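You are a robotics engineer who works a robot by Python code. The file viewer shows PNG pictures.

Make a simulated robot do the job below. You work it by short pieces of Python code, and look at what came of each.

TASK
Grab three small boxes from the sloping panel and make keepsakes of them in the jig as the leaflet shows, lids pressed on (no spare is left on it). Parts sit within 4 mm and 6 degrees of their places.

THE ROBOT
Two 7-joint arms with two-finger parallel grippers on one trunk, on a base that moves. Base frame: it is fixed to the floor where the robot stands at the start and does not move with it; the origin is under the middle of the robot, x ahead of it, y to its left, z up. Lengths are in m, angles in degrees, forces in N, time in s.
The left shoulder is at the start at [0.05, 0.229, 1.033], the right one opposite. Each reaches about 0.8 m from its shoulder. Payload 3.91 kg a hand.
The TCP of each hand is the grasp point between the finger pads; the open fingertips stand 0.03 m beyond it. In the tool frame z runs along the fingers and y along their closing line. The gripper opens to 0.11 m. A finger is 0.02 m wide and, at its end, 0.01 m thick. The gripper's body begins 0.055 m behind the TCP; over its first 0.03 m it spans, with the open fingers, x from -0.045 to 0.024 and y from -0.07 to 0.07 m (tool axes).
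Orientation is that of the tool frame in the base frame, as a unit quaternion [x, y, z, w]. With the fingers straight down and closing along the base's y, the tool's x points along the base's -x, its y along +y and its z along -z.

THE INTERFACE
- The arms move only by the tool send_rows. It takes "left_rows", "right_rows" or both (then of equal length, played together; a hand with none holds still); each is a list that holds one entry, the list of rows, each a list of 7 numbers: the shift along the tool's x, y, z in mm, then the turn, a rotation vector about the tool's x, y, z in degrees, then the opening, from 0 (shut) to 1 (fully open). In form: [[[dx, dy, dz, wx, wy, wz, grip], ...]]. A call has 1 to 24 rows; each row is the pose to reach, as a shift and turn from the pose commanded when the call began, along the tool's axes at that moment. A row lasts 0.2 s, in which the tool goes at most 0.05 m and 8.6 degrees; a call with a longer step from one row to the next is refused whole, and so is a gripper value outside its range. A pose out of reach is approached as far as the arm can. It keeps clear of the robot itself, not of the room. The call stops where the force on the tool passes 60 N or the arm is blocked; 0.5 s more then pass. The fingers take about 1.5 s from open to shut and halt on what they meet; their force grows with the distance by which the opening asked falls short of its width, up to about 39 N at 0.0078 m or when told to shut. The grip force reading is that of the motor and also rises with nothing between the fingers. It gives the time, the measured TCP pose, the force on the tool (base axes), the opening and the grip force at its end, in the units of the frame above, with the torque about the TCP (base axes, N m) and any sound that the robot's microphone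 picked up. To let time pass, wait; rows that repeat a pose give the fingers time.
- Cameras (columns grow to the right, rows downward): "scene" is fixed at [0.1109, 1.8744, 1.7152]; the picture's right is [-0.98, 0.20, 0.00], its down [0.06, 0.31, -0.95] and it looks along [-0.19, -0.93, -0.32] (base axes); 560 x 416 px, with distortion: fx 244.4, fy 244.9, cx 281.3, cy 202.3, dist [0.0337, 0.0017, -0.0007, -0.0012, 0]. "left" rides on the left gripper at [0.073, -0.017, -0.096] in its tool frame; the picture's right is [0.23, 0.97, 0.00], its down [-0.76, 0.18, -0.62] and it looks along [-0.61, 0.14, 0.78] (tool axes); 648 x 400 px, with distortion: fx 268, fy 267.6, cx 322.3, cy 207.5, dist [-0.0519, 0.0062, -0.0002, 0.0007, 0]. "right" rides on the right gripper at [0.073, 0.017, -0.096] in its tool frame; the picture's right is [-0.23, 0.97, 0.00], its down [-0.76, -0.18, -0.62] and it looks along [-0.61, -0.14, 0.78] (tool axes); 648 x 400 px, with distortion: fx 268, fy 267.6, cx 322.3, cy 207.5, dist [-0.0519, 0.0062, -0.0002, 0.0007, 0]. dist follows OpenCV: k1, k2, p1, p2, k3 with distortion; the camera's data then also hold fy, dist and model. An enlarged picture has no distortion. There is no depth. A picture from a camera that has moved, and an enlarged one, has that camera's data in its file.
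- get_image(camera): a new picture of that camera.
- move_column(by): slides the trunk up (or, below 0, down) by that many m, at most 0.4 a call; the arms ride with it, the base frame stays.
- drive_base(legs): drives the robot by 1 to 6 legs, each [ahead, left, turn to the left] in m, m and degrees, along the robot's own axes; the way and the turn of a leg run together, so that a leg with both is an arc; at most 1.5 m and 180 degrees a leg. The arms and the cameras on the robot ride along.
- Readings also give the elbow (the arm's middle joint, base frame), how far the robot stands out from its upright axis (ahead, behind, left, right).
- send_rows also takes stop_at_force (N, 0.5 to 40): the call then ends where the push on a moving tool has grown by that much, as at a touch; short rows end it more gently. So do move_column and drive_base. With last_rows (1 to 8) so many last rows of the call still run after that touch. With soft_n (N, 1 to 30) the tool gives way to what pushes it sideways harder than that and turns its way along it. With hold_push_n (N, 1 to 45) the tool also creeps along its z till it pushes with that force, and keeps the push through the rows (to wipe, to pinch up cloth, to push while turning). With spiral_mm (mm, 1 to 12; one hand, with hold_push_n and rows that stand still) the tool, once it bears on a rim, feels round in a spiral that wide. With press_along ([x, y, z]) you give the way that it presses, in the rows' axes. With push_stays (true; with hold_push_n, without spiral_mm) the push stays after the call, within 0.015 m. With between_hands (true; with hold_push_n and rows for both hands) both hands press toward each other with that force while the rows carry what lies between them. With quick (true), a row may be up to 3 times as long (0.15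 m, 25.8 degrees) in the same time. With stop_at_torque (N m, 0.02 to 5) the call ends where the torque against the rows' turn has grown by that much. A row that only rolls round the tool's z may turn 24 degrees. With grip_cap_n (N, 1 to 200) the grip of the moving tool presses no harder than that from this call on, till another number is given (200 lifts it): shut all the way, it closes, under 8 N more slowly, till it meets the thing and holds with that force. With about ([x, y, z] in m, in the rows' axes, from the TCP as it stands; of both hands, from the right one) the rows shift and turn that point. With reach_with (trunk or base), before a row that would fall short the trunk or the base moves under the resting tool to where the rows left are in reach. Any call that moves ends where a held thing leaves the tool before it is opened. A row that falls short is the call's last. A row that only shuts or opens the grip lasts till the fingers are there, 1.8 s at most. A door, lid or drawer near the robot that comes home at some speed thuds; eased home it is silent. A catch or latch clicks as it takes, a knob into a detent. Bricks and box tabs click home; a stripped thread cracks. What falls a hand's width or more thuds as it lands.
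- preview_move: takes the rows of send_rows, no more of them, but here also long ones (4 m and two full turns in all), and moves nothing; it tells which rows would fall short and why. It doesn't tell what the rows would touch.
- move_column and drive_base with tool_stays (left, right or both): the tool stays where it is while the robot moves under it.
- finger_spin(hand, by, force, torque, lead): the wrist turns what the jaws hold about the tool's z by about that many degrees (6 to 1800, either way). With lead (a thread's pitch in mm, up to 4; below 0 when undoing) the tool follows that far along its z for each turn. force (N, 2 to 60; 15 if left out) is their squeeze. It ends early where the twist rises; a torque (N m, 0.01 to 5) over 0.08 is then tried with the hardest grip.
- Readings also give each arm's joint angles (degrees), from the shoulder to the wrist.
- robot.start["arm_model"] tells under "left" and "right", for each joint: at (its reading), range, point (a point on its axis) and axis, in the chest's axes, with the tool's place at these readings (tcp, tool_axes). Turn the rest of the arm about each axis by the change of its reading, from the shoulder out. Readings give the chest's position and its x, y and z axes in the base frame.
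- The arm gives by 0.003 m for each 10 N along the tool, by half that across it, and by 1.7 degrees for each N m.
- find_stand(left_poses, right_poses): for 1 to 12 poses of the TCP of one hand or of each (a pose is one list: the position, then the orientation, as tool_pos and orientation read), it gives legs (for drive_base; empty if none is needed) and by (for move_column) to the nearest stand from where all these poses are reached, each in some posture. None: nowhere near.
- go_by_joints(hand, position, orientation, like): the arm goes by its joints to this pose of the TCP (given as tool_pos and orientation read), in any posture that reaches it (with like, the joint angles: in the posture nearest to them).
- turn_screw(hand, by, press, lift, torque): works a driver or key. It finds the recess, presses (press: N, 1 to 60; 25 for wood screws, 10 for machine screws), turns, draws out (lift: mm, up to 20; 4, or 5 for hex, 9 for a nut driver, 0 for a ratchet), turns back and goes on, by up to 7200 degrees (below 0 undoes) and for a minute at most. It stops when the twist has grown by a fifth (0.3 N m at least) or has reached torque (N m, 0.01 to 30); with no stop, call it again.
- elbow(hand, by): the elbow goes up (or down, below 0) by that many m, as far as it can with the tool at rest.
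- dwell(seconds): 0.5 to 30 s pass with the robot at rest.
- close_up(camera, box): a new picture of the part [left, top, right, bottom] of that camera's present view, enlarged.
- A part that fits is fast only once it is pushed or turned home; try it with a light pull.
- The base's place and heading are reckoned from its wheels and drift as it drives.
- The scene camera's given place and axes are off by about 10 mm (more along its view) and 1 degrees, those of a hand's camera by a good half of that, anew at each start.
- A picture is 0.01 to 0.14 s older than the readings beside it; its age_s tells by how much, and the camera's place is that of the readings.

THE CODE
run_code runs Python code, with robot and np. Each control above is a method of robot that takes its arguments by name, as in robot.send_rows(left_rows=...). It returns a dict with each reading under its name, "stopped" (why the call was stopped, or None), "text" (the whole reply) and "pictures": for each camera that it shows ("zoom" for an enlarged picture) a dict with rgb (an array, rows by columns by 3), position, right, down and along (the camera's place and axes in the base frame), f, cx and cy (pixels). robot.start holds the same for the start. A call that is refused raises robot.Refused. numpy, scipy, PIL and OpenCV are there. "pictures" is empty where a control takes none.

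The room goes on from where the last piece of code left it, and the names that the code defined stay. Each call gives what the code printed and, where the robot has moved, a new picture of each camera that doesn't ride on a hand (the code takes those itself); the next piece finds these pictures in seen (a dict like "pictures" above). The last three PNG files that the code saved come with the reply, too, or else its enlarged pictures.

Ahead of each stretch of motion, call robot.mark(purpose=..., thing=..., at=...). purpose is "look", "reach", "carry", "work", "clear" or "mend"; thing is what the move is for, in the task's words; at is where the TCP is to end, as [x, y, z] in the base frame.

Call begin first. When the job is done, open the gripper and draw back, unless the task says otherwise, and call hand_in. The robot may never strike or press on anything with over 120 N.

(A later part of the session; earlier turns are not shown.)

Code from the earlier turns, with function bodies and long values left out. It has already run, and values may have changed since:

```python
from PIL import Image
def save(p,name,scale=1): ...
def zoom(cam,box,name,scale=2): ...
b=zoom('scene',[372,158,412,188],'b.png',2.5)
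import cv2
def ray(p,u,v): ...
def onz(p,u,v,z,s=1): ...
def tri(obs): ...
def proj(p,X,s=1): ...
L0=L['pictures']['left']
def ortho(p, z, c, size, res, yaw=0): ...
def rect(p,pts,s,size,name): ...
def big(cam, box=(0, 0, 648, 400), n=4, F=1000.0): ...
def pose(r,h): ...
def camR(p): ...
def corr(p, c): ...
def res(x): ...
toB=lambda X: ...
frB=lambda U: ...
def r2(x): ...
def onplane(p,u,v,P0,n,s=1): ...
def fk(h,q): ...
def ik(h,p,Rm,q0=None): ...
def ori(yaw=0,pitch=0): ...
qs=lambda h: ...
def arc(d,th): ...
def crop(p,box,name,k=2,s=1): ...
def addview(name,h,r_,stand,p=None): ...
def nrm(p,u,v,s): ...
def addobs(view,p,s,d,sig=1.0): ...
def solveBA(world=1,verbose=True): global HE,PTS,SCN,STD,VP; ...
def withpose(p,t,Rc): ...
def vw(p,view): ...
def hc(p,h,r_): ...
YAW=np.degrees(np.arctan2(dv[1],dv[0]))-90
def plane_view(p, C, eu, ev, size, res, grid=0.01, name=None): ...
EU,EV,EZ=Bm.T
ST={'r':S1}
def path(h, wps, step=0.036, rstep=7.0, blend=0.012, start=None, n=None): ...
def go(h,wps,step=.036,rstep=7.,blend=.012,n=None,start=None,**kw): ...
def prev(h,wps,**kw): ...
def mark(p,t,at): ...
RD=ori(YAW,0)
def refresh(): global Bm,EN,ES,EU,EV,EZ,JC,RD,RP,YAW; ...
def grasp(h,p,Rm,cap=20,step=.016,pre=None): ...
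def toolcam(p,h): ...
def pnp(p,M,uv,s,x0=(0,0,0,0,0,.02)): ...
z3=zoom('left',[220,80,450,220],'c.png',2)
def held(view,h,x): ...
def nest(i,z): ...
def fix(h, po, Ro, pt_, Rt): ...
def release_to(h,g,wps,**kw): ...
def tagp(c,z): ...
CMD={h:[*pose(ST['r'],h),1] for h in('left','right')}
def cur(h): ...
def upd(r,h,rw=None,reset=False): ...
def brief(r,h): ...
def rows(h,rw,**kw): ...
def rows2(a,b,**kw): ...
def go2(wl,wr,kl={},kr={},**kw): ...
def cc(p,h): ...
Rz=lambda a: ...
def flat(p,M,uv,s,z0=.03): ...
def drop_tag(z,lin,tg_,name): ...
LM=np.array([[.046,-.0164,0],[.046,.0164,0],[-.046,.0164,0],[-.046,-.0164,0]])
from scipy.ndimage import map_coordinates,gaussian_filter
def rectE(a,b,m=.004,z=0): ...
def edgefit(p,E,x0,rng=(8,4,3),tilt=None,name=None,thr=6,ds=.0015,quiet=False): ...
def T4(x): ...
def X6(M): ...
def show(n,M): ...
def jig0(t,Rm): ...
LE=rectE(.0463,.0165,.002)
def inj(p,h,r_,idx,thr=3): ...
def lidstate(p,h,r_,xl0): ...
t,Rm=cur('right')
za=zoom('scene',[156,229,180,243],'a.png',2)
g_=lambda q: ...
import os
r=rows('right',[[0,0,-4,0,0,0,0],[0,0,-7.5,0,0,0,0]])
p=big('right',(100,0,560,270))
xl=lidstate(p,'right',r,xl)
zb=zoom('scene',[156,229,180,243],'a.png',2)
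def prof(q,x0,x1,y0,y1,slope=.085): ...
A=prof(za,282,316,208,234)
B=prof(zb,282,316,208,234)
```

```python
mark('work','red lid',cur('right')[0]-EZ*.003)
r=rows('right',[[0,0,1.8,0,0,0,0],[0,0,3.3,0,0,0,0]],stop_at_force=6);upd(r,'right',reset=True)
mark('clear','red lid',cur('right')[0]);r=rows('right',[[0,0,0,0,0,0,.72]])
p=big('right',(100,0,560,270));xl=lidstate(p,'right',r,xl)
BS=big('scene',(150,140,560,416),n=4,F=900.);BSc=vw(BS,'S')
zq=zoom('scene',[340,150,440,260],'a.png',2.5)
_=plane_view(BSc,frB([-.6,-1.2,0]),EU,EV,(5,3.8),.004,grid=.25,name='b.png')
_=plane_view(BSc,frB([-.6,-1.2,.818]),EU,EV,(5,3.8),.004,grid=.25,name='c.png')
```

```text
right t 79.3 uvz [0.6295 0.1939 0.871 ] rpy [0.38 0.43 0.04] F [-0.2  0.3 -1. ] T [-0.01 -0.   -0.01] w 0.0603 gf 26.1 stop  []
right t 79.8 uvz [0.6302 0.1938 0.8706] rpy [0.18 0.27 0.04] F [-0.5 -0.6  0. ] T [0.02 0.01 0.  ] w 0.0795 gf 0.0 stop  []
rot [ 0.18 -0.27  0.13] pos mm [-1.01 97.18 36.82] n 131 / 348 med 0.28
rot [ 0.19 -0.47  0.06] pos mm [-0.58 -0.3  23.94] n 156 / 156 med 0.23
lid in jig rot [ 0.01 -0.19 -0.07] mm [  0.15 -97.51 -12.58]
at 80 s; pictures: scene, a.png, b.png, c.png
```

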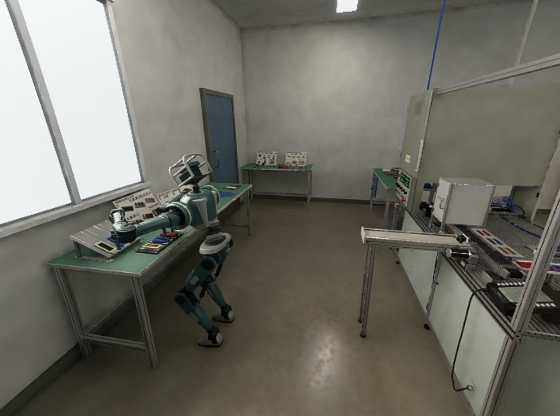

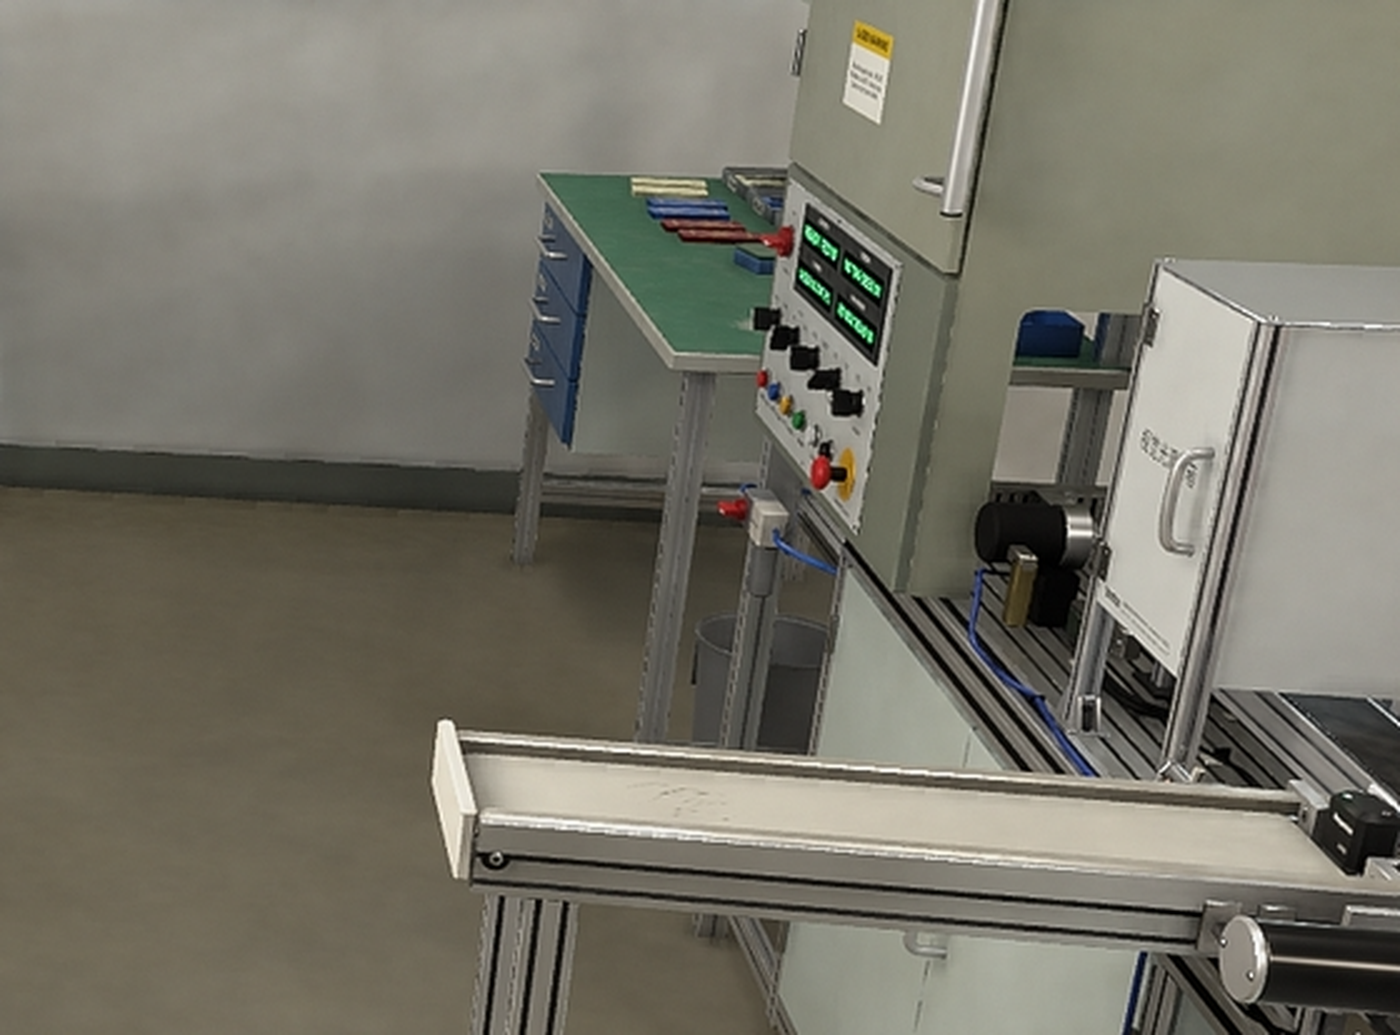

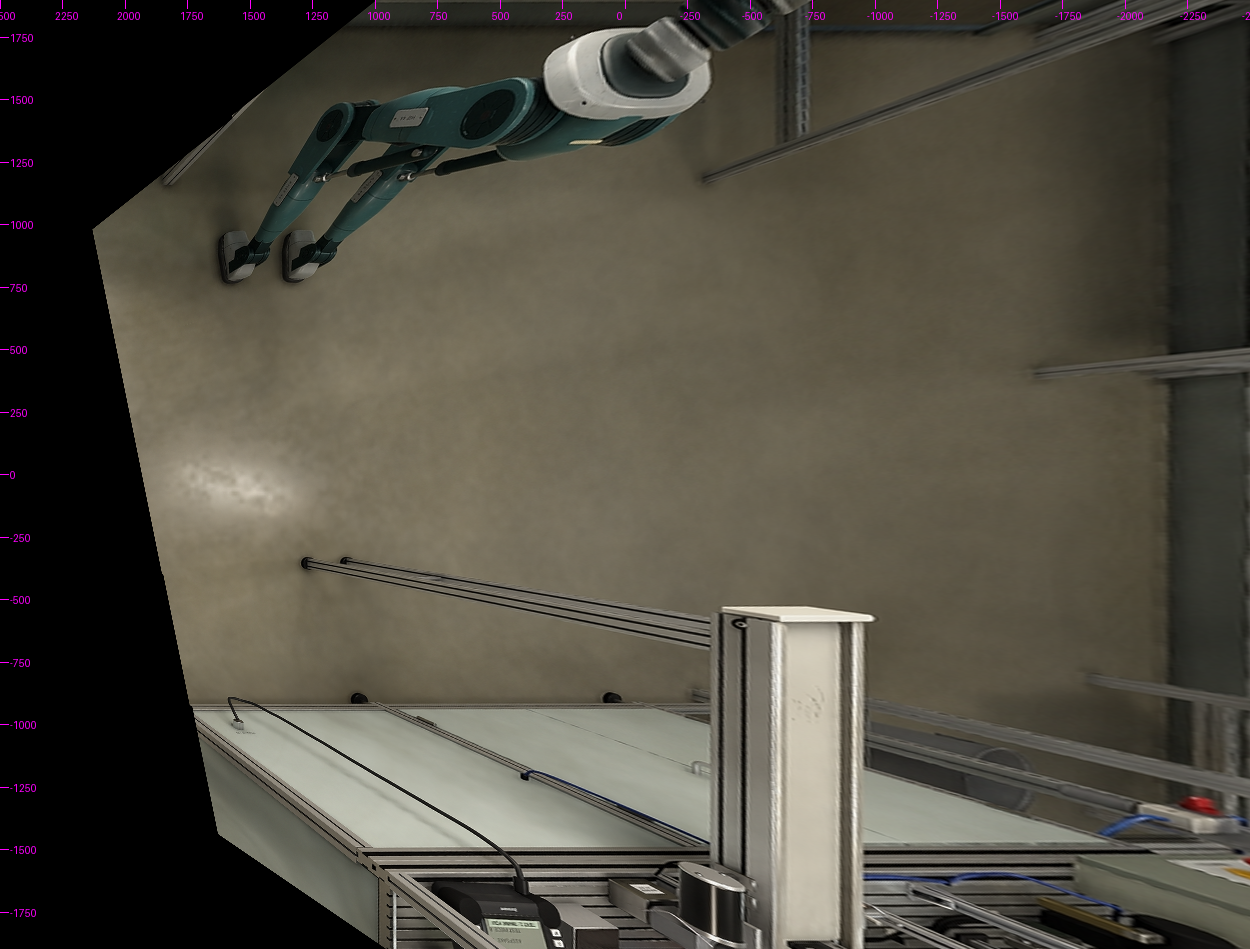

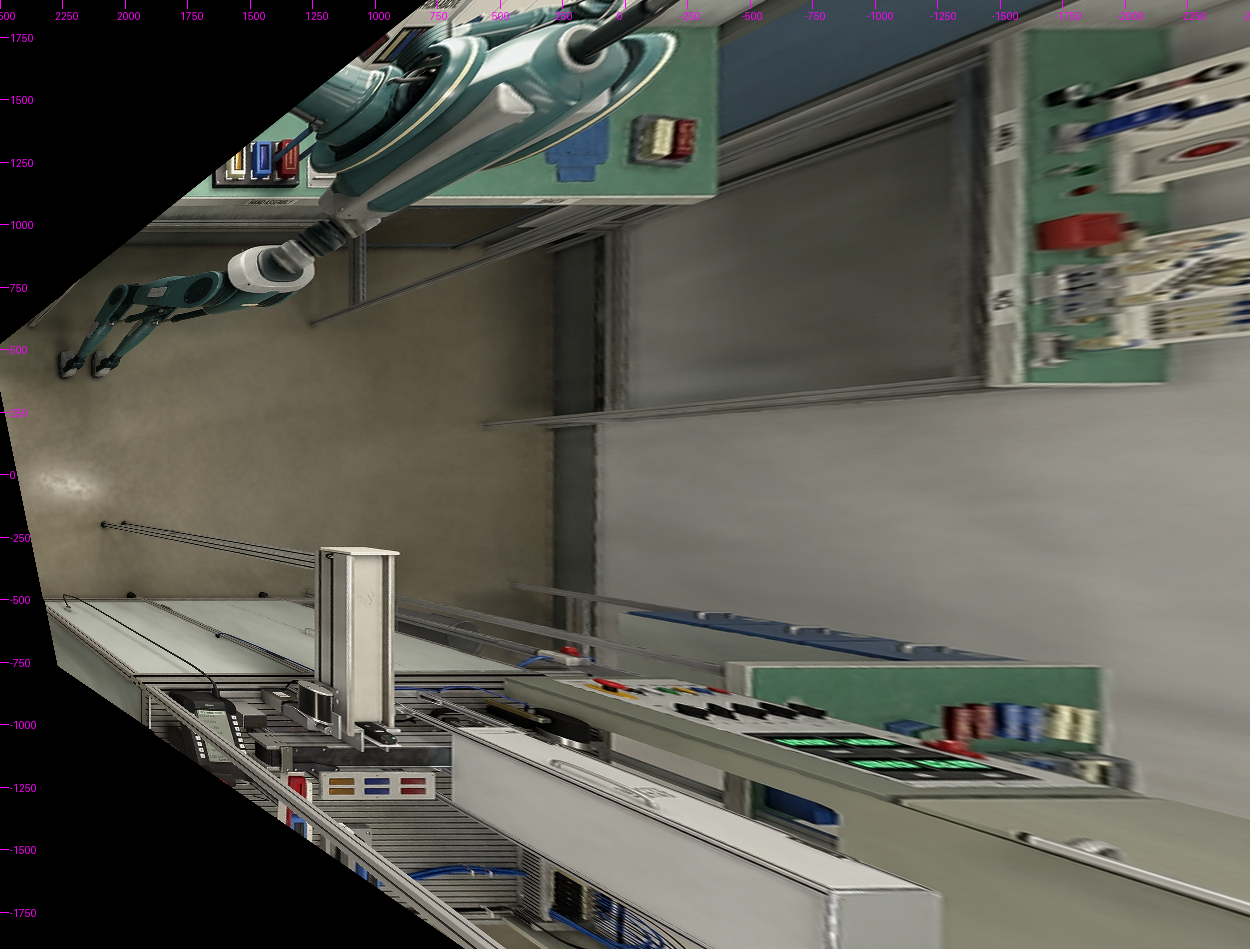

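```python
z3c=vw(z3,'S');zqc=vw(zq,'S')
print('table corners',toB(onz(zqc,540,174,.818,2.5)),toB(onz(zqc,672,353,.818,2.5)),'leg',toB(onz(zqc,522,563,0,2.5)))
for n,(u,v) in {'Y2':(442,289),'Y1':(446,318),'B2':(504,360),'B1':(510,390),'R2':(558,435)}.items():print(n,toB(onz(z3c,u,v,.829,2)))
print('valve',toB(onz(zqc,725,508,.6,2.5)))
body=np.array([(0,760),(75,555),(140,465),(195,415),(430,245),(460,250),(385,465),(925,550),(850,390),(885,340),(1090,565),(1145,578),(1296,770),(1296,800),(0,800)],np.float32)
def vis(tcp,Rm):
    p=withpose(L0,frB(tcp)+Rm@HE['left'][0],Rm@HE['left'][1]);out=''
    for u in(1.15,1.05,.95,.85):
        for v in(-.1,-.2,-.3,-.4,-.5,-.6,-.7,-.8,-.9,-1.):
            q=proj(p,frB([u,v,.825]),2)[0];out+='o' if 0<q[0]<1296 and 0<q[1]<800 and cv2.pointPolygonTest(body,(float(q[0]),float(q[1])),False)<0 else '.'
        out+='\n'
    print(tcp);print(out)
vis([.58,-.70,1.05],ori(YAW,0));vis([.58,-.70,1.05],ori(YAW,20));vis([.62,-.65,1.10],ori(YAW,15))
```

```text
table corners [-1.3695 -3.0854  0.818 ] [-1.3661 -1.6927  0.818 ] leg [-1.4132 -3.0498  0.    ]
Y2 [  6.0913 -20.5307   0.829 ]
Y1 [  3.8839 -13.3097   0.829 ]
B2 [ 2.0296 -8.4828  0.829 ]
B1 [ 1.4974 -6.5499  0.829 ]
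R2 [ 0.8137 -4.7184  0.829 ]
valve [-1.457  -1.6501  0.6   ]
[0.58, -0.7, 1.05]
..........
..........
..........
o..ooooo..

[0.58, -0.7, 1.05]
.oooooooo.
..ooooooo.
o..ooooo..
ooo.oooo.o

[0.62, -0.65, 1.1]
.ooooooo..
..oooooo..
o..ooooo.o
ooo.ooo.oo
at 80 s; pictures: none, as the robot has not moved
```

```python
bc=vw(b,'S');FL={}
for n,(u,v) in {'Y2':(505,383),'Y1':(510,413),'B2':(572,458),'B1':(580,490),'R2':(633,536)}.items():FL[n]=toB(onz(bc,u,v,.829,2.5));print(n,FL[n])
def base(): x,y,hd=ST['r']['robot x, y, heading'];return np.array([x,y,0.]),hd
def rel(p): o,hd=base();return o+Rz(hd)@np.array(p)
HOME=base();print(toB(HOME[0]),HOME[1]-YAW)
def drive(stands):
    o,hd=base();legs=[]
    for p,h2 in stands:
        legs.append(arc(Rz(hd).T@(p-o),h2-hd));o,hd=p,h2
    print(np.round(legs,3));r=robot.drive_base(legs=legs);ST['r']=r
    for h in CMD: upd(r,h,reset=True);brief(r,h)
    print('base',toB(base()[0]),base()[1]-YAW,r['stands out']);return r
t,Rm=cur('right');mark('clear','red lid',rel([.42,-.05,1.0]))
r=go2([(rel([.44,.20,1.05]),ori(YAW,20),.72)],[(t+EZ*.05,RD,None),(rel([.42,-.05,1.0]),RD,.72)],dict(step=.03),dict(step=.03))
mark('reach','yellow and blue lids',frB([-1.55,-2.92,1.05]))
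r=drive([(frB([.14,-.90,0]),YAW)])
p=robot.get_image(camera='left')['pictures']['left'];save(p,'a.png',2)
p=robot.get_image(camera='right')['pictures']['right'];save(p,'b.png',2)
z1=zoom('scene',[60,180,210,280],'c.png',2.5)
```

```text
Y2 [-1.5944 -2.9897  0.829 ]
Y1 [-1.5816 -2.9048  0.829 ]
B2 [-1.59  -2.787  0.829]
B1 [-1.5782 -2.7039  0.829 ]
R2 [-1.5816 -2.5926  0.829 ]
[0.2802 0.2571 0.    ] 0.5106774362602451
left t 81.9 uvz [0.7214 0.4602 1.05  ] rpy [  0.02 -19.98   0.37] F [-0.  -0.2  0.1] T [-0.02  0.   -0.02] w 0.0786 gf 0.2 stop  []
right t 81.9 uvz [0.7002 0.2103 1.0007] rpy [-0.27  0.18  0.04] F [-0.   0.5  0.5] T [ 0.02 -0.01  0.03] w 0.0795 gf 0.1 stop  []
[[-0.145 -1.156 -0.511]]
left t 92.1 uvz [ 0.5883 -0.6911  1.0504] rpy [  0.13 -19.94   0.38] F [-0.4  0.2  0. ] T [-0.01  0.02 -0.03] w 0.0786 gf 0.0 stop  []
right t 92.1 uvz [ 0.5693 -0.9422  1.0009] rpy [-0.16  0.2   0.15] F [-0.7 -0.6 -0.6] T [ 0.02 -0.04  0.01] w 0.0795 gf 0.1 stop  []
base [ 0.15   -0.8975  0.    ] 1.010677436260245 [0.465, 0.295, 0.526, 0.391]
at 92 s; pictures: scene, a.png, b.png, c.png
```

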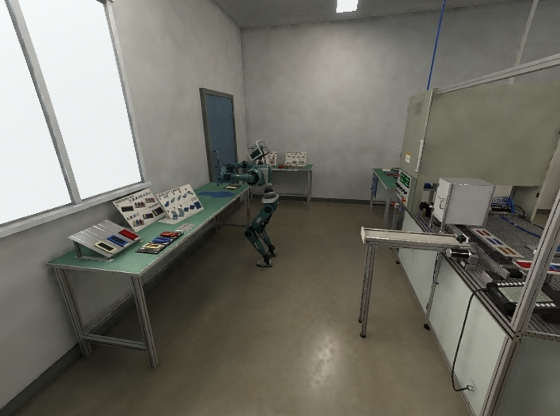

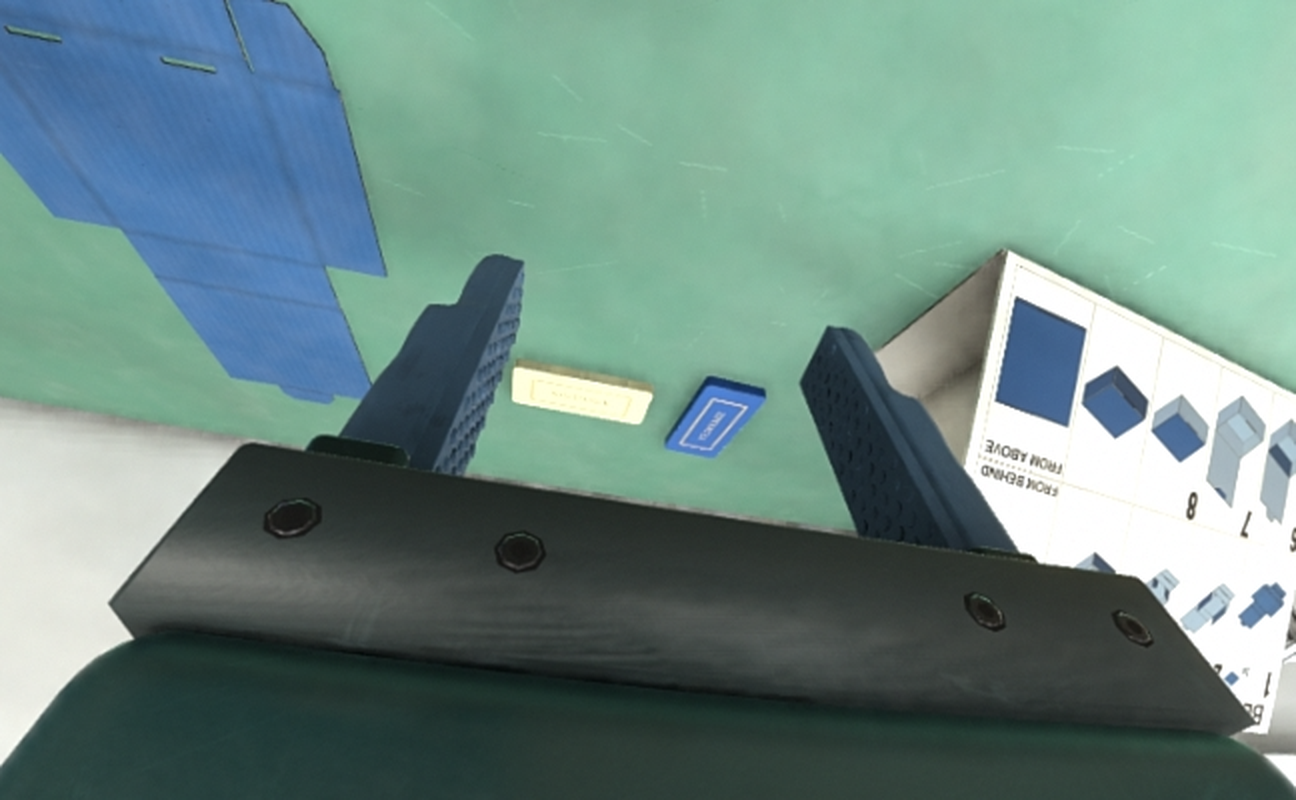

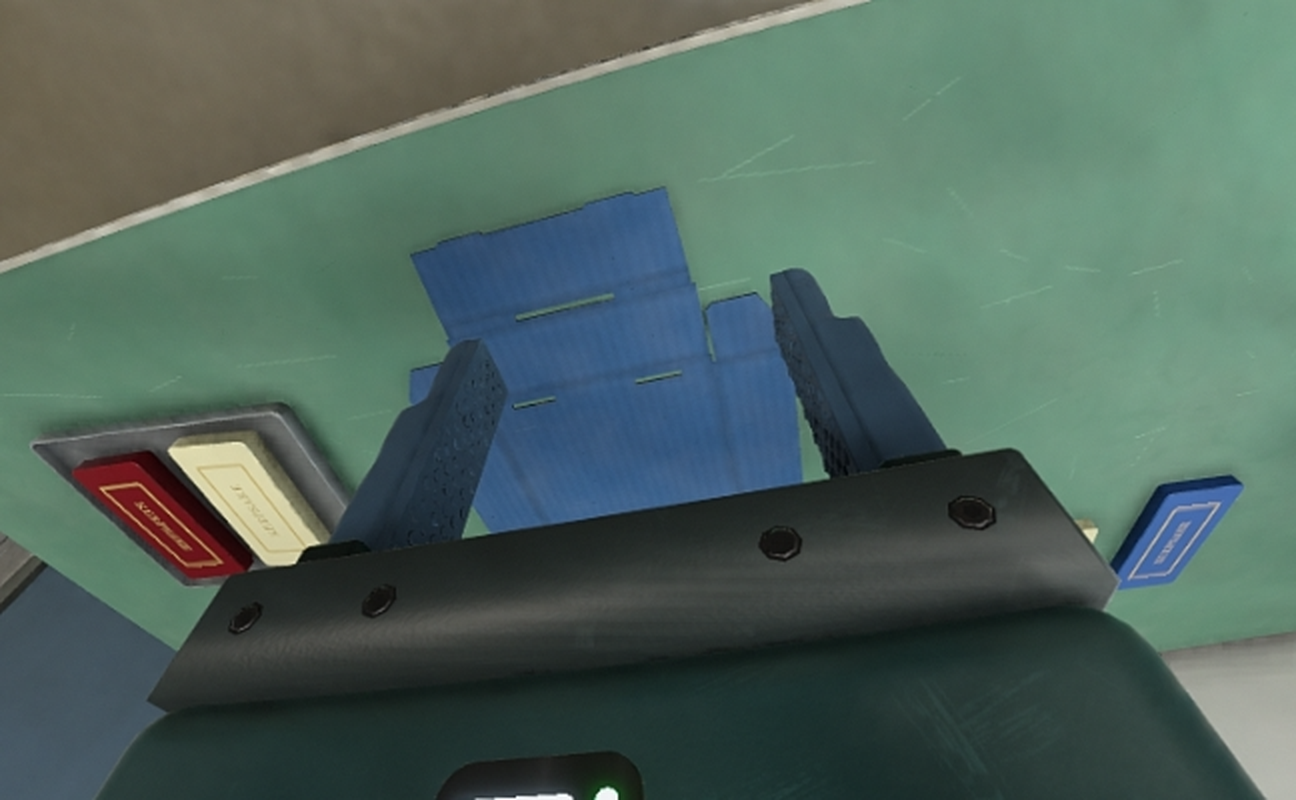

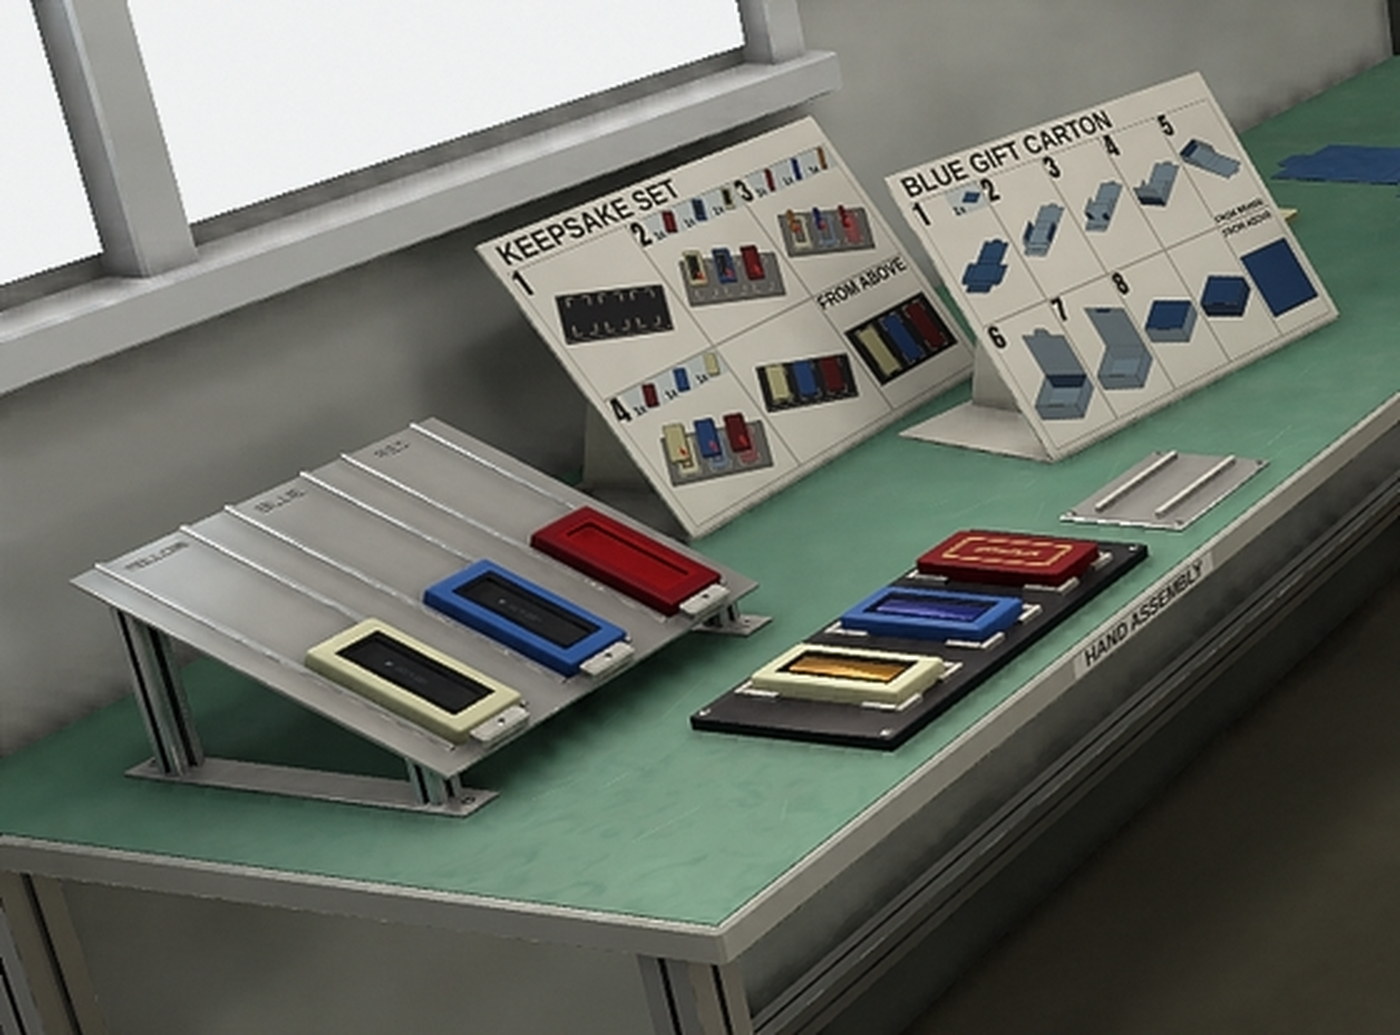

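```python
S30=ST['r']
zL=zoom('left',[245,160,395,250],'a.png',2.2);pL=cc(zL,'left')
_=plane_view(pL,frB([.95,-.68,.829]),EU,EV,(.35,.22),.0003,name='b.png')
pf=cc(robot.get_image(camera='left')['pictures']['left'],'left')
print('leaflet corner',toB(onz(pf,1006,250,.82,2)),toB(onz(pf,877,351,.82,2)),'back edge',toB(onz(pf,650,505,.818,2)))
```

```text
leaflet corner [ 0.6778 -0.4474  0.82  ] [ 0.7974 -0.4686  0.82  ] back edge [ 1.1983 -0.5718  0.818 ]
at 92 s; pictures: a.png, b.png
```

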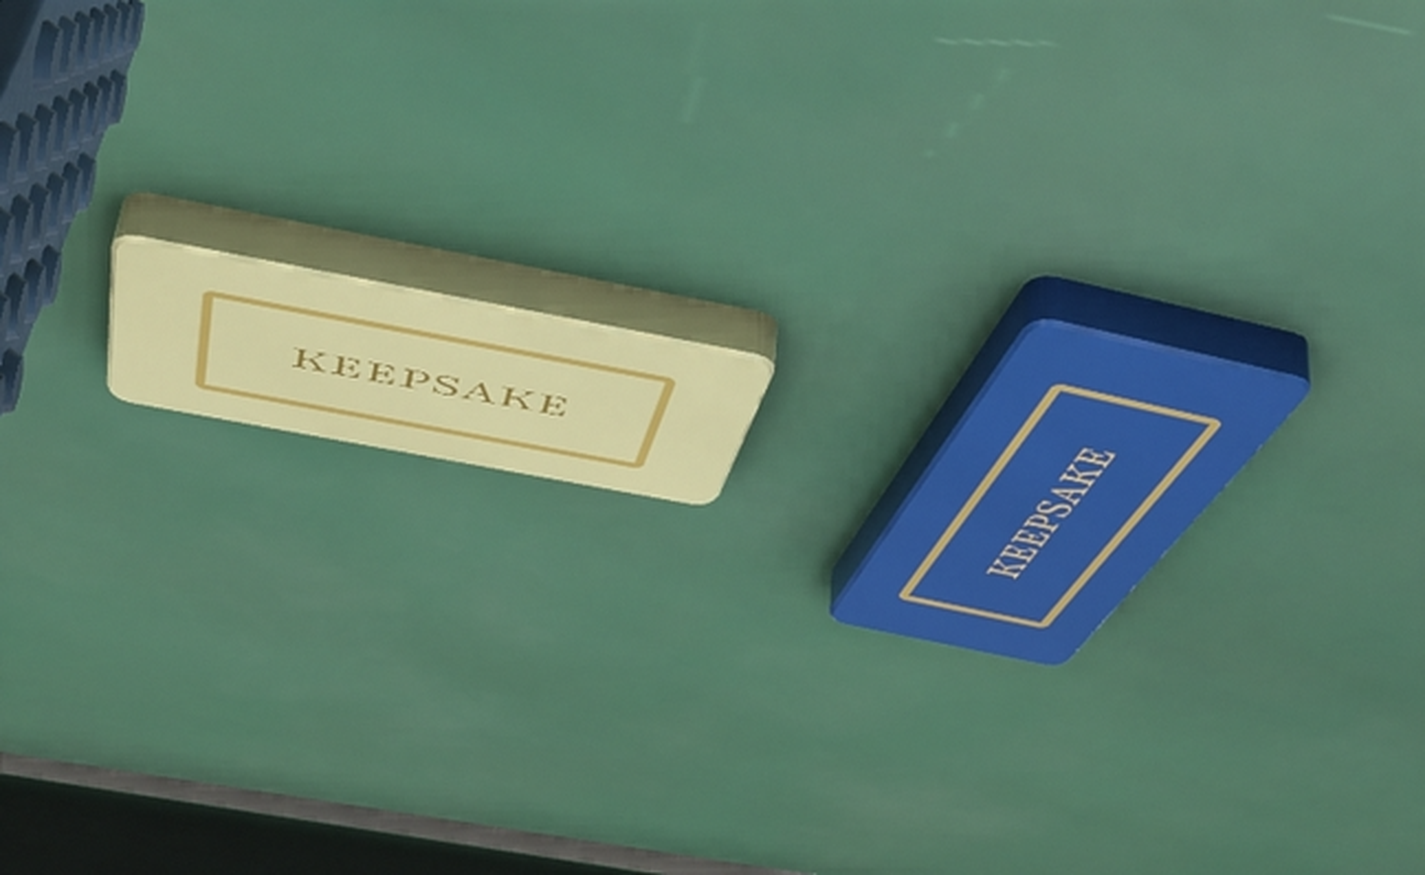

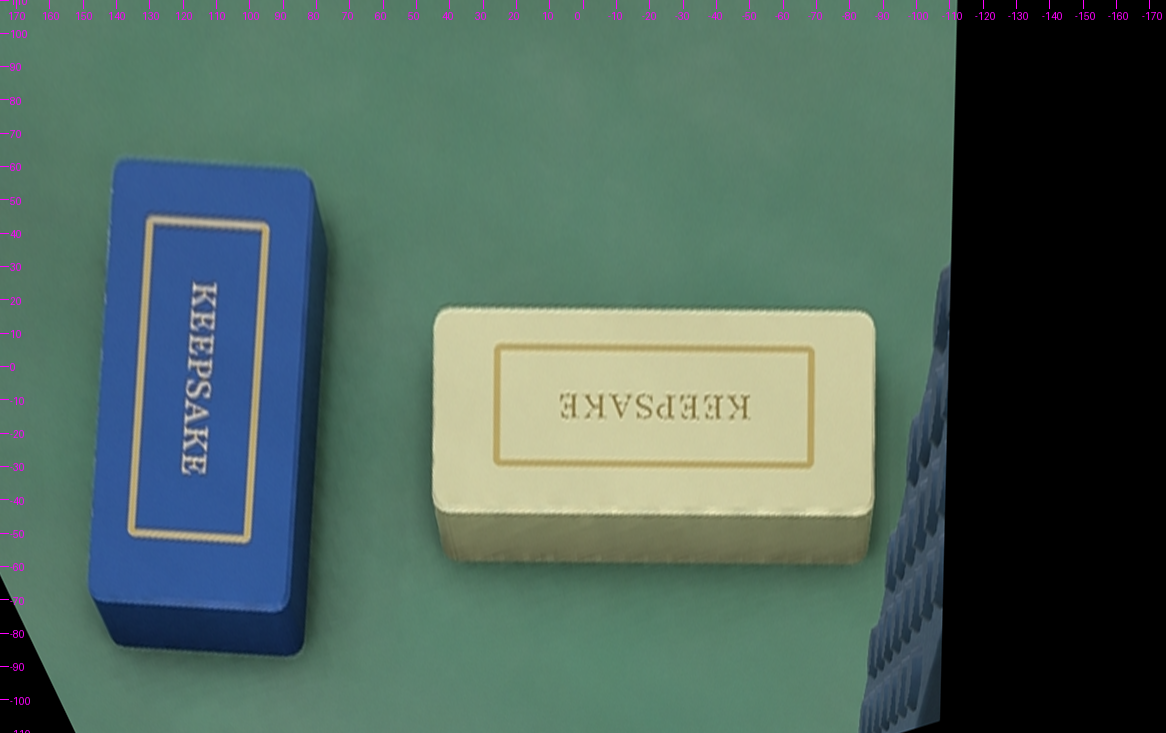

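```python
zh=zoom('scene',[225,150,305,275],'a.png',2.4);zhc=vw(zh,'S')
o,hd=base()
_=plane_view(zhc,o+EV*.12+EZ*.65,EZ,EU,(.9,1.4),.0015,grid=.1,name='b.png')
LB=np.array([.946,-.565,.829]);LYl=np.array([.938,-.701,.829]);corner=np.array([.827,-.474,1.082]);cb=np.array([.677,-.448,.82])
def segd(a,b,P):
    return min(np.linalg.norm(a+(b-a)*k-P,axis=1).min() for k in np.linspace(0,1,30))
LEAF=np.array([cb+(corner-cb)*k+np.array([.071,.4126,0])*m for k in np.linspace(0,1,20) for m in np.linspace(0,1,25)])
for h,st,p,yw in[('left',[.35,-.90,1.132],LYl+[0,0,.024],90),('left',[.35,-.90,1.132],LYl+[0,0,.1],90),('right',[.35,-.45,1.132],LB+[0,0,.024],-3),('right',[.35,-.45,1.132],LB+[0,0,.12],-3),('right',[.36,-.50,1.132],LB+[0,0,.024],-3),('left',[.35,-.45,1.132],np.array([.76,-.25,1.17]),0),('right',[.35,-.45,1.132],np.array([.76,-.6,1.17]),0)]:
    q,e,el=ik(h,p-st,ori(yw,0),ST['r'][h+'_joint angles']);P=fk(h,q)[2]+st;print(h,st,q,e,P[3],'axis to leaflet',round(min(segd(P[1],P[3],LEAF),segd(P[3],P[5],LEAF)),3))
```

```text
left [0.35, -0.9, 1.132] [ 80.  27. -89.  61.  84. -83. 124.] 0.0 [ 0.681  -0.5481  1.0828] axis to leaflet 0.134
left [0.35, -0.9, 1.132] [ 91.  28. -95.  64.  93. -87. 126.] 0.0 [ 0.6831 -0.5431  1.1352] axis to leaflet 0.143
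right [0.35, -0.45, 1.132] [  84.   14.  -97.   52.  -90.   80. -138.] 0.0 [ 0.7036 -0.7347  1.0976] axis to leaflet 0.148
right [0.35, -0.45, 1.132] [  95.   15.  -99.   56.  -82.   86. -137.] 0.0 [ 0.7036 -0.7401  1.1554] axis to leaflet 0.152
right [0.36, -0.5, 1.132] [  84.    8.  -97.   51.  -90.   80. -134.] 0.0 [ 0.7178 -0.7525  1.0972] axis to leaflet 0.149
left [0.35, -0.45, 1.132] [ 131.   44. -101.   99.  121. -103.   56.] 0.0 [ 0.5811 -0.0198  1.2844] axis to leaflet 0.3
right [0.35, -0.45, 1.132] [ 131.   36. -101.   97.  -56.  100. -120.] 0.0 [ 0.6005 -0.8453  1.3012] axis to leaflet 0.314
at 92 s; pictures: a.png, b.png
```

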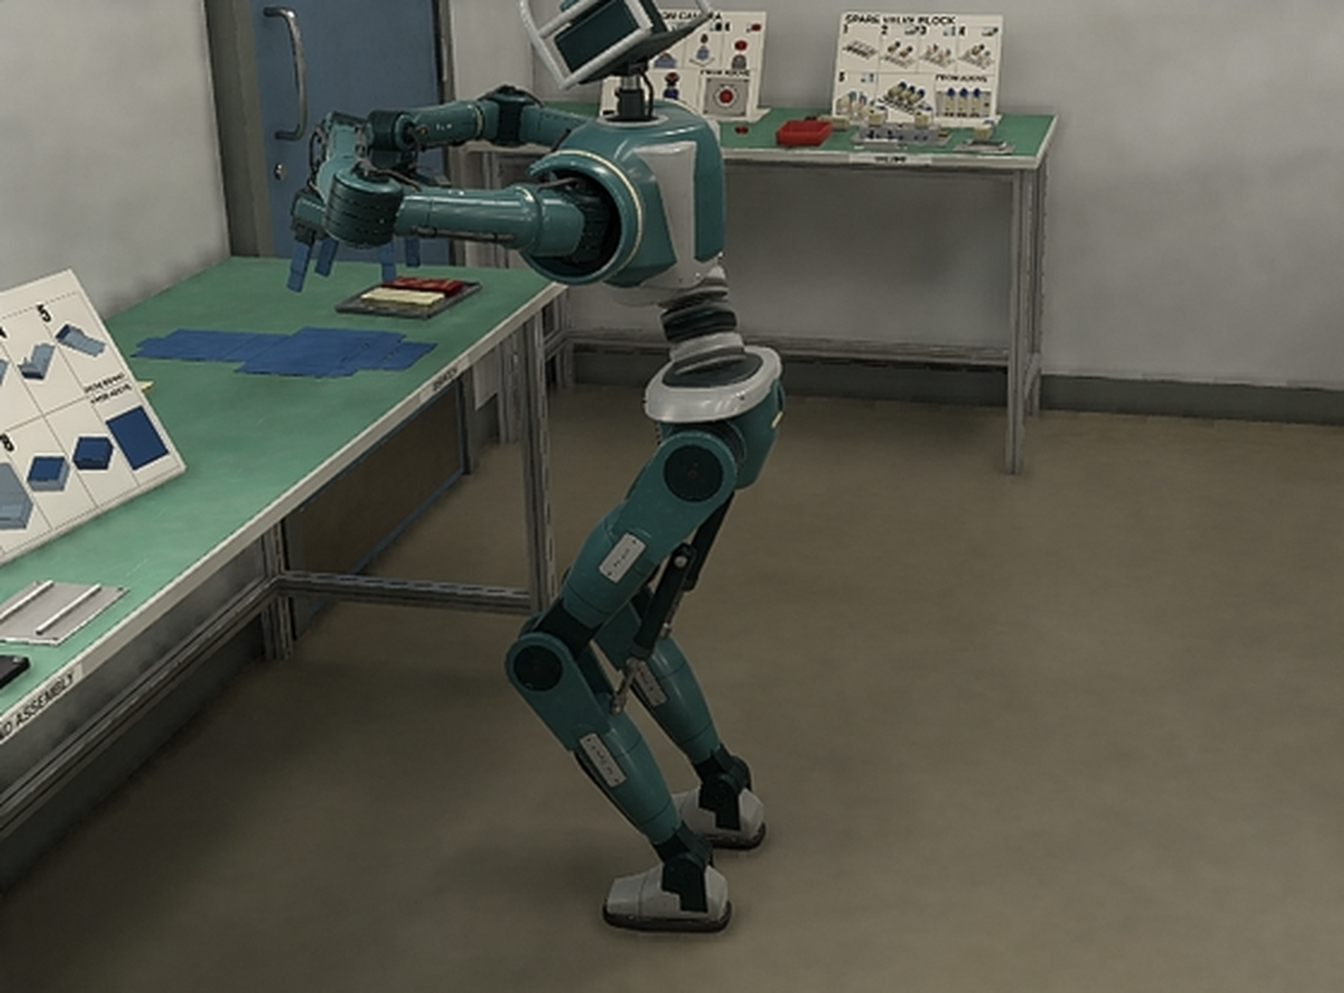

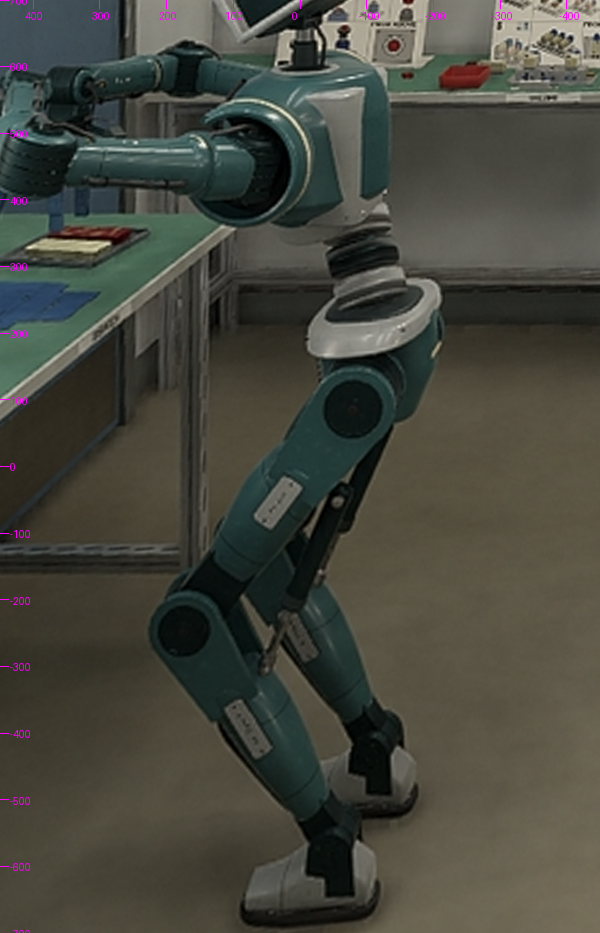

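```python
PY=frB(LYl);RY=ori(YAW+89.5,0)
mark('reach','yellow lid',PY+EZ*.024)
r=drive([(frB([.35,-.91,0]),YAW+.5)])
assert not r['stopped']
w=[(PY+EZ*.10,RY,.70),(PY+EZ*.052,RY,.70)];prev('left',w,rstep=7.5)
r=go('left',w,rstep=7.5);print(toB(r['left_elbow']),r['left_joint angles'])
BL31=big('left',(0,0,648,340));save(BL31,'a.png',.6)
```

```text
[[ 0.2   -0.015 -0.511]]
left t 94.0 uvz [ 0.7883 -0.7096  1.05  ] rpy [  0.06 -20.11  -0.34] F [-0.1 -0.9  0.9] T [ 0.01  0.01 -0.01] w 0.0786 gf 0.0 stop  []
right t 94.0 uvz [ 0.7646 -0.9603  1.0015] rpy [-0.27  0.18 -0.43] F [0.4 0.2 1.5] T [ 0.01  0.   -0.02] w 0.0795 gf 0.1 stop  []
base [ 0.346 -0.914  0.   ] 0.3106774362602458 [0.465, 0.295, 0.526, 0.391]
every row is in reach
left t 97.6 uvz [ 0.9364 -0.6996  0.8825] rpy [ 0.35 -0.09 89.6 ] F [-0.3  1.2 -0.6] T [-0.03 -0.01  0.03] w 0.0786 gf 0.1 stop  []
[ 0.6766 -0.5531  1.1153] [87.3, 27.9, -97.1, 61.0, 92.0, -81.7, 122.5]
at 98 s; pictures: scene, a.png
```

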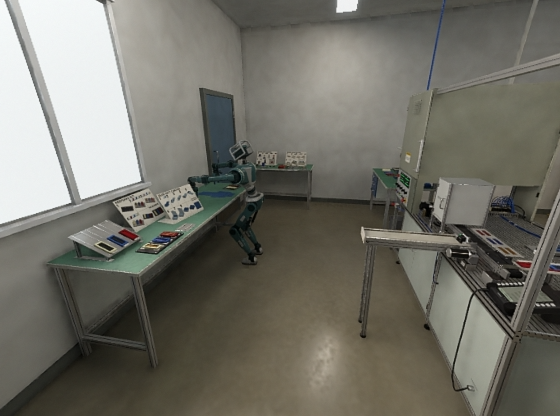

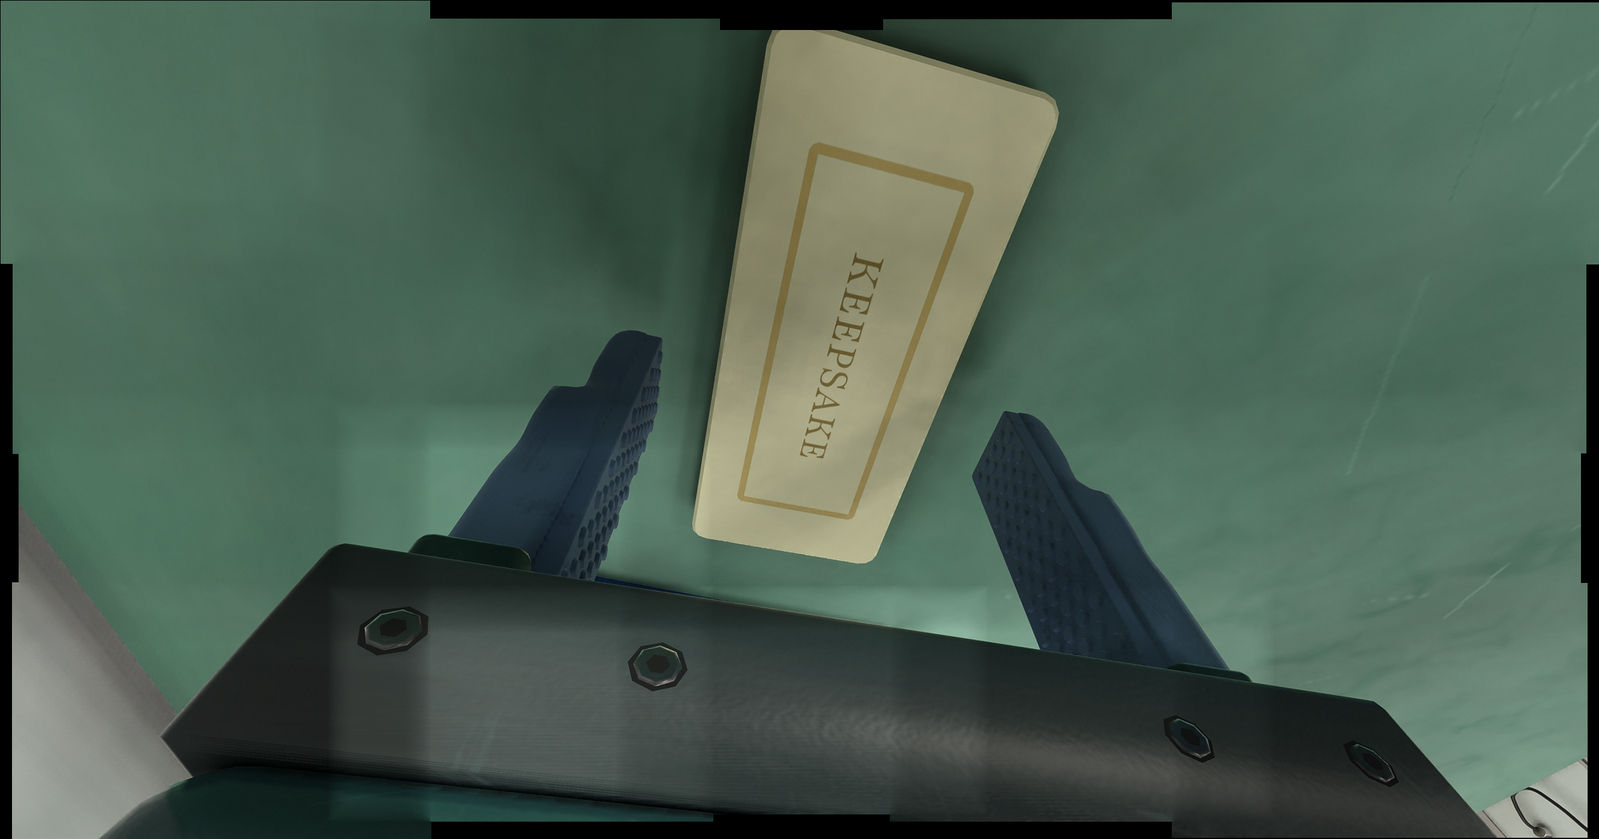

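```python
pt=toolcam(BL31,'left')
x=edgefit(pt,LE,pnp(pt,LM*1.006,np.array([(820.5,154),(963.5,191.5),(848,515),(744,496)]),.6),rng=(3,2),thr=4)
assert abs(x[3])<.008 and abs(x[4])<.008 and .045<x[5]<.06
t,Rm=cur('left');c=t+Rm@x[3:];Ro=Rm@T4(x)[:3,:3];yw=np.degrees(np.arctan2(-Ro[1,0],-Ro[0,0]));tR=ori(yw,0);print(toB(c),yw-YAW)
r=grasp('left',c+EZ*.024,tR,cap=30,step=.014,pre=[(c+EZ*.04,tR,None)])
assert .057<r['left_grip_width']<.063
xY=edgefit(toolcam(big('left',(160,0,520,270)),'left'),LE,[0,0,0,0,0,.024],rng=(7,3,2),thr=4)
t,Rm=cur('left');hd=base()[1];mark('carry','yellow lid',rel([.36,.24,1.13]))
wl=[(t+EZ*.06,Rm,None),(rel([.36,.24,1.13]),ori(hd,0),None)];wr=[(rel([.52,-.19,.98]),ori(hd-3,0),.70)];prev('left',wl);prev('right',wr)
r=go2(wl,wr,dict(rstep=7.5),{});print(toB(r['left_elbow']),r['left_joint angles'],toB(r['right_elbow']))
BL32=big('left',(160,0,520,270));save(BL32,'a.png',.6)
xY=edgefit(toolcam(BL32,'left'),LE,xY,rng=(7,3,2),thr=4)
```

```text
rot [ 0.56 -1.69  0.35] pos mm [ 1.15  2.74 54.14] res 0.7
rot [0.17 0.05 0.04] pos mm [ 1.38  2.25 52.67] n 156 / 156 med 0.15
[ 0.9348 -0.7016  0.8291] 89.50875454943437
left t 99.7 uvz [ 0.9342 -0.701   0.8505] rpy [ 0.1  -0.06 89.7 ] F [-0.4  0.8  0.1] T [ 0.01  0.01 -0.01] w 0.06 gf 26.6 stop  []
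numpy/_core/fromnumeric.py:3860: RuntimeWarning: Mean of empty slice.
  return _methods._mean(a, axis=axis, dtype=dtype,
numpy/_core/_methods.py:144: RuntimeWarning: invalid value encountered in scalar divide
  ret = ret.dtype.type(ret / rcount)
rot [15.34 -0.18 -0.01] pos mm [127.    -1.39  13.17] n 0 / 156 med nan
every row is in reach
every row is in reach
left t 103.5 uvz [ 0.7032 -0.672   1.1289] rpy [0.   0.   0.04] F [-0.4 -0.5  0.1] T [ 0.    0.   -0.04] w 0.06 gf 26.5 stop  []
right t 103.5 uvz [ 0.8677 -1.0999  0.9789] rpy [ 0.14 -0.09 -3.02] F [ 0.5  0.2 -0.4] T [-0.05  0.02  0.04] w 0.0761 gf 0.0 stop  []
[ 0.5575 -0.43    1.2163] [117.0, 57.6, -84.5, 114.9, 116.1, -108.7, 62.3] [ 0.6569 -1.3129  1.1431]
rot [15.34 -0.18 -0.01] pos mm [127.    -1.39  13.17] n 0 / 156 med nan
at 104 s; pictures: scene, a.png
```

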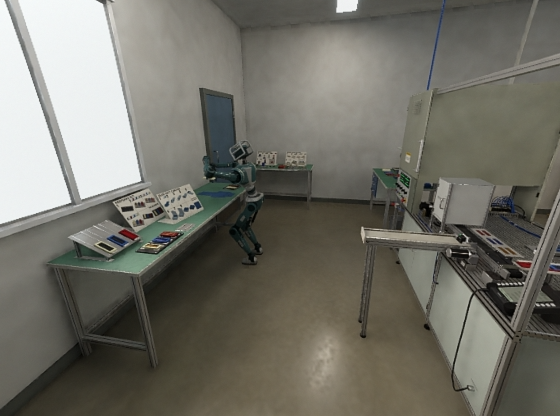

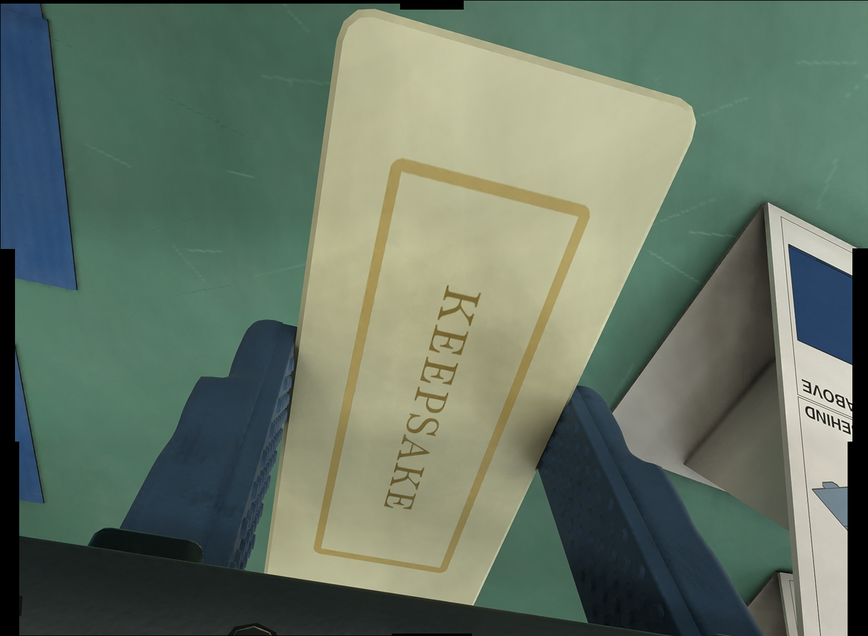

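```python
pt=toolcam(BL32,'left')
xY=edgefit(pt,LE,pnp(pt,LM*1.006,np.array([(403.5,171),(577.5,216),(439,567.5),(321.5,548)]),.6),rng=(3,2),thr=4)
PB=frB(LB+[-.003,0,0]);RB=ori(YAW-3.3,0);mark('reach','blue lid',PB+EZ*.024)
r=drive([(frB([.35,-.47,0]),YAW+.3)]);assert not r['stopped']
w=[(PB+EZ*.09,RB,.70),(PB+EZ*.052,RB,.70)];prev('right',w)
r=go('right',w,step=.03);print(toB(r['right_elbow']),r['right_joint angles'])
BR33=big('right',(0,0,648,340));save(BR33,'a.png',.6)
```

```text
rot [ 0.03 -0.99  0.23] pos mm [-1.08  0.38 23.77] res 0.6
rot [-0.11  0.04 -0.03] pos mm [-0.84  0.09 22.75] n 156 / 156 med 0.23
[[ 0.006  0.444 -0.011]]
left t 108.1 uvz [ 0.7076 -0.225   1.1293] rpy [0.   0.   0.51] F [ 0.2 -0.2 -0.5] T [ 0.01 -0.03 -0.01] w 0.06 gf 26.8 stop  []
right t 108.1 uvz [ 0.8726 -0.6512  0.9794] rpy [ 0.11  0.03 -2.77] F [-0.1  0.4  1.1] T [0.   0.   0.01] w 0.0761 gf 0.1 stop  []
base [ 0.3538 -0.464   0.    ] 0.6106774362602465 [0.569, 0.295, 0.543, 0.465]
every row is in reach
right t 110.0 uvz [ 0.9433 -0.5674  0.8785] rpy [ 0.06  0.25 -3.13] F [ 0.5 -1.4  0.2] T [-0.01  0.02  0.03] w 0.0761 gf 0.1 stop  []
[ 0.7057 -0.7516  1.097 ] [84.0, 14.5, -91.0, 55.3, -93.2, 84.8, -135.4]
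at 110 s; pictures: scene, a.png
```

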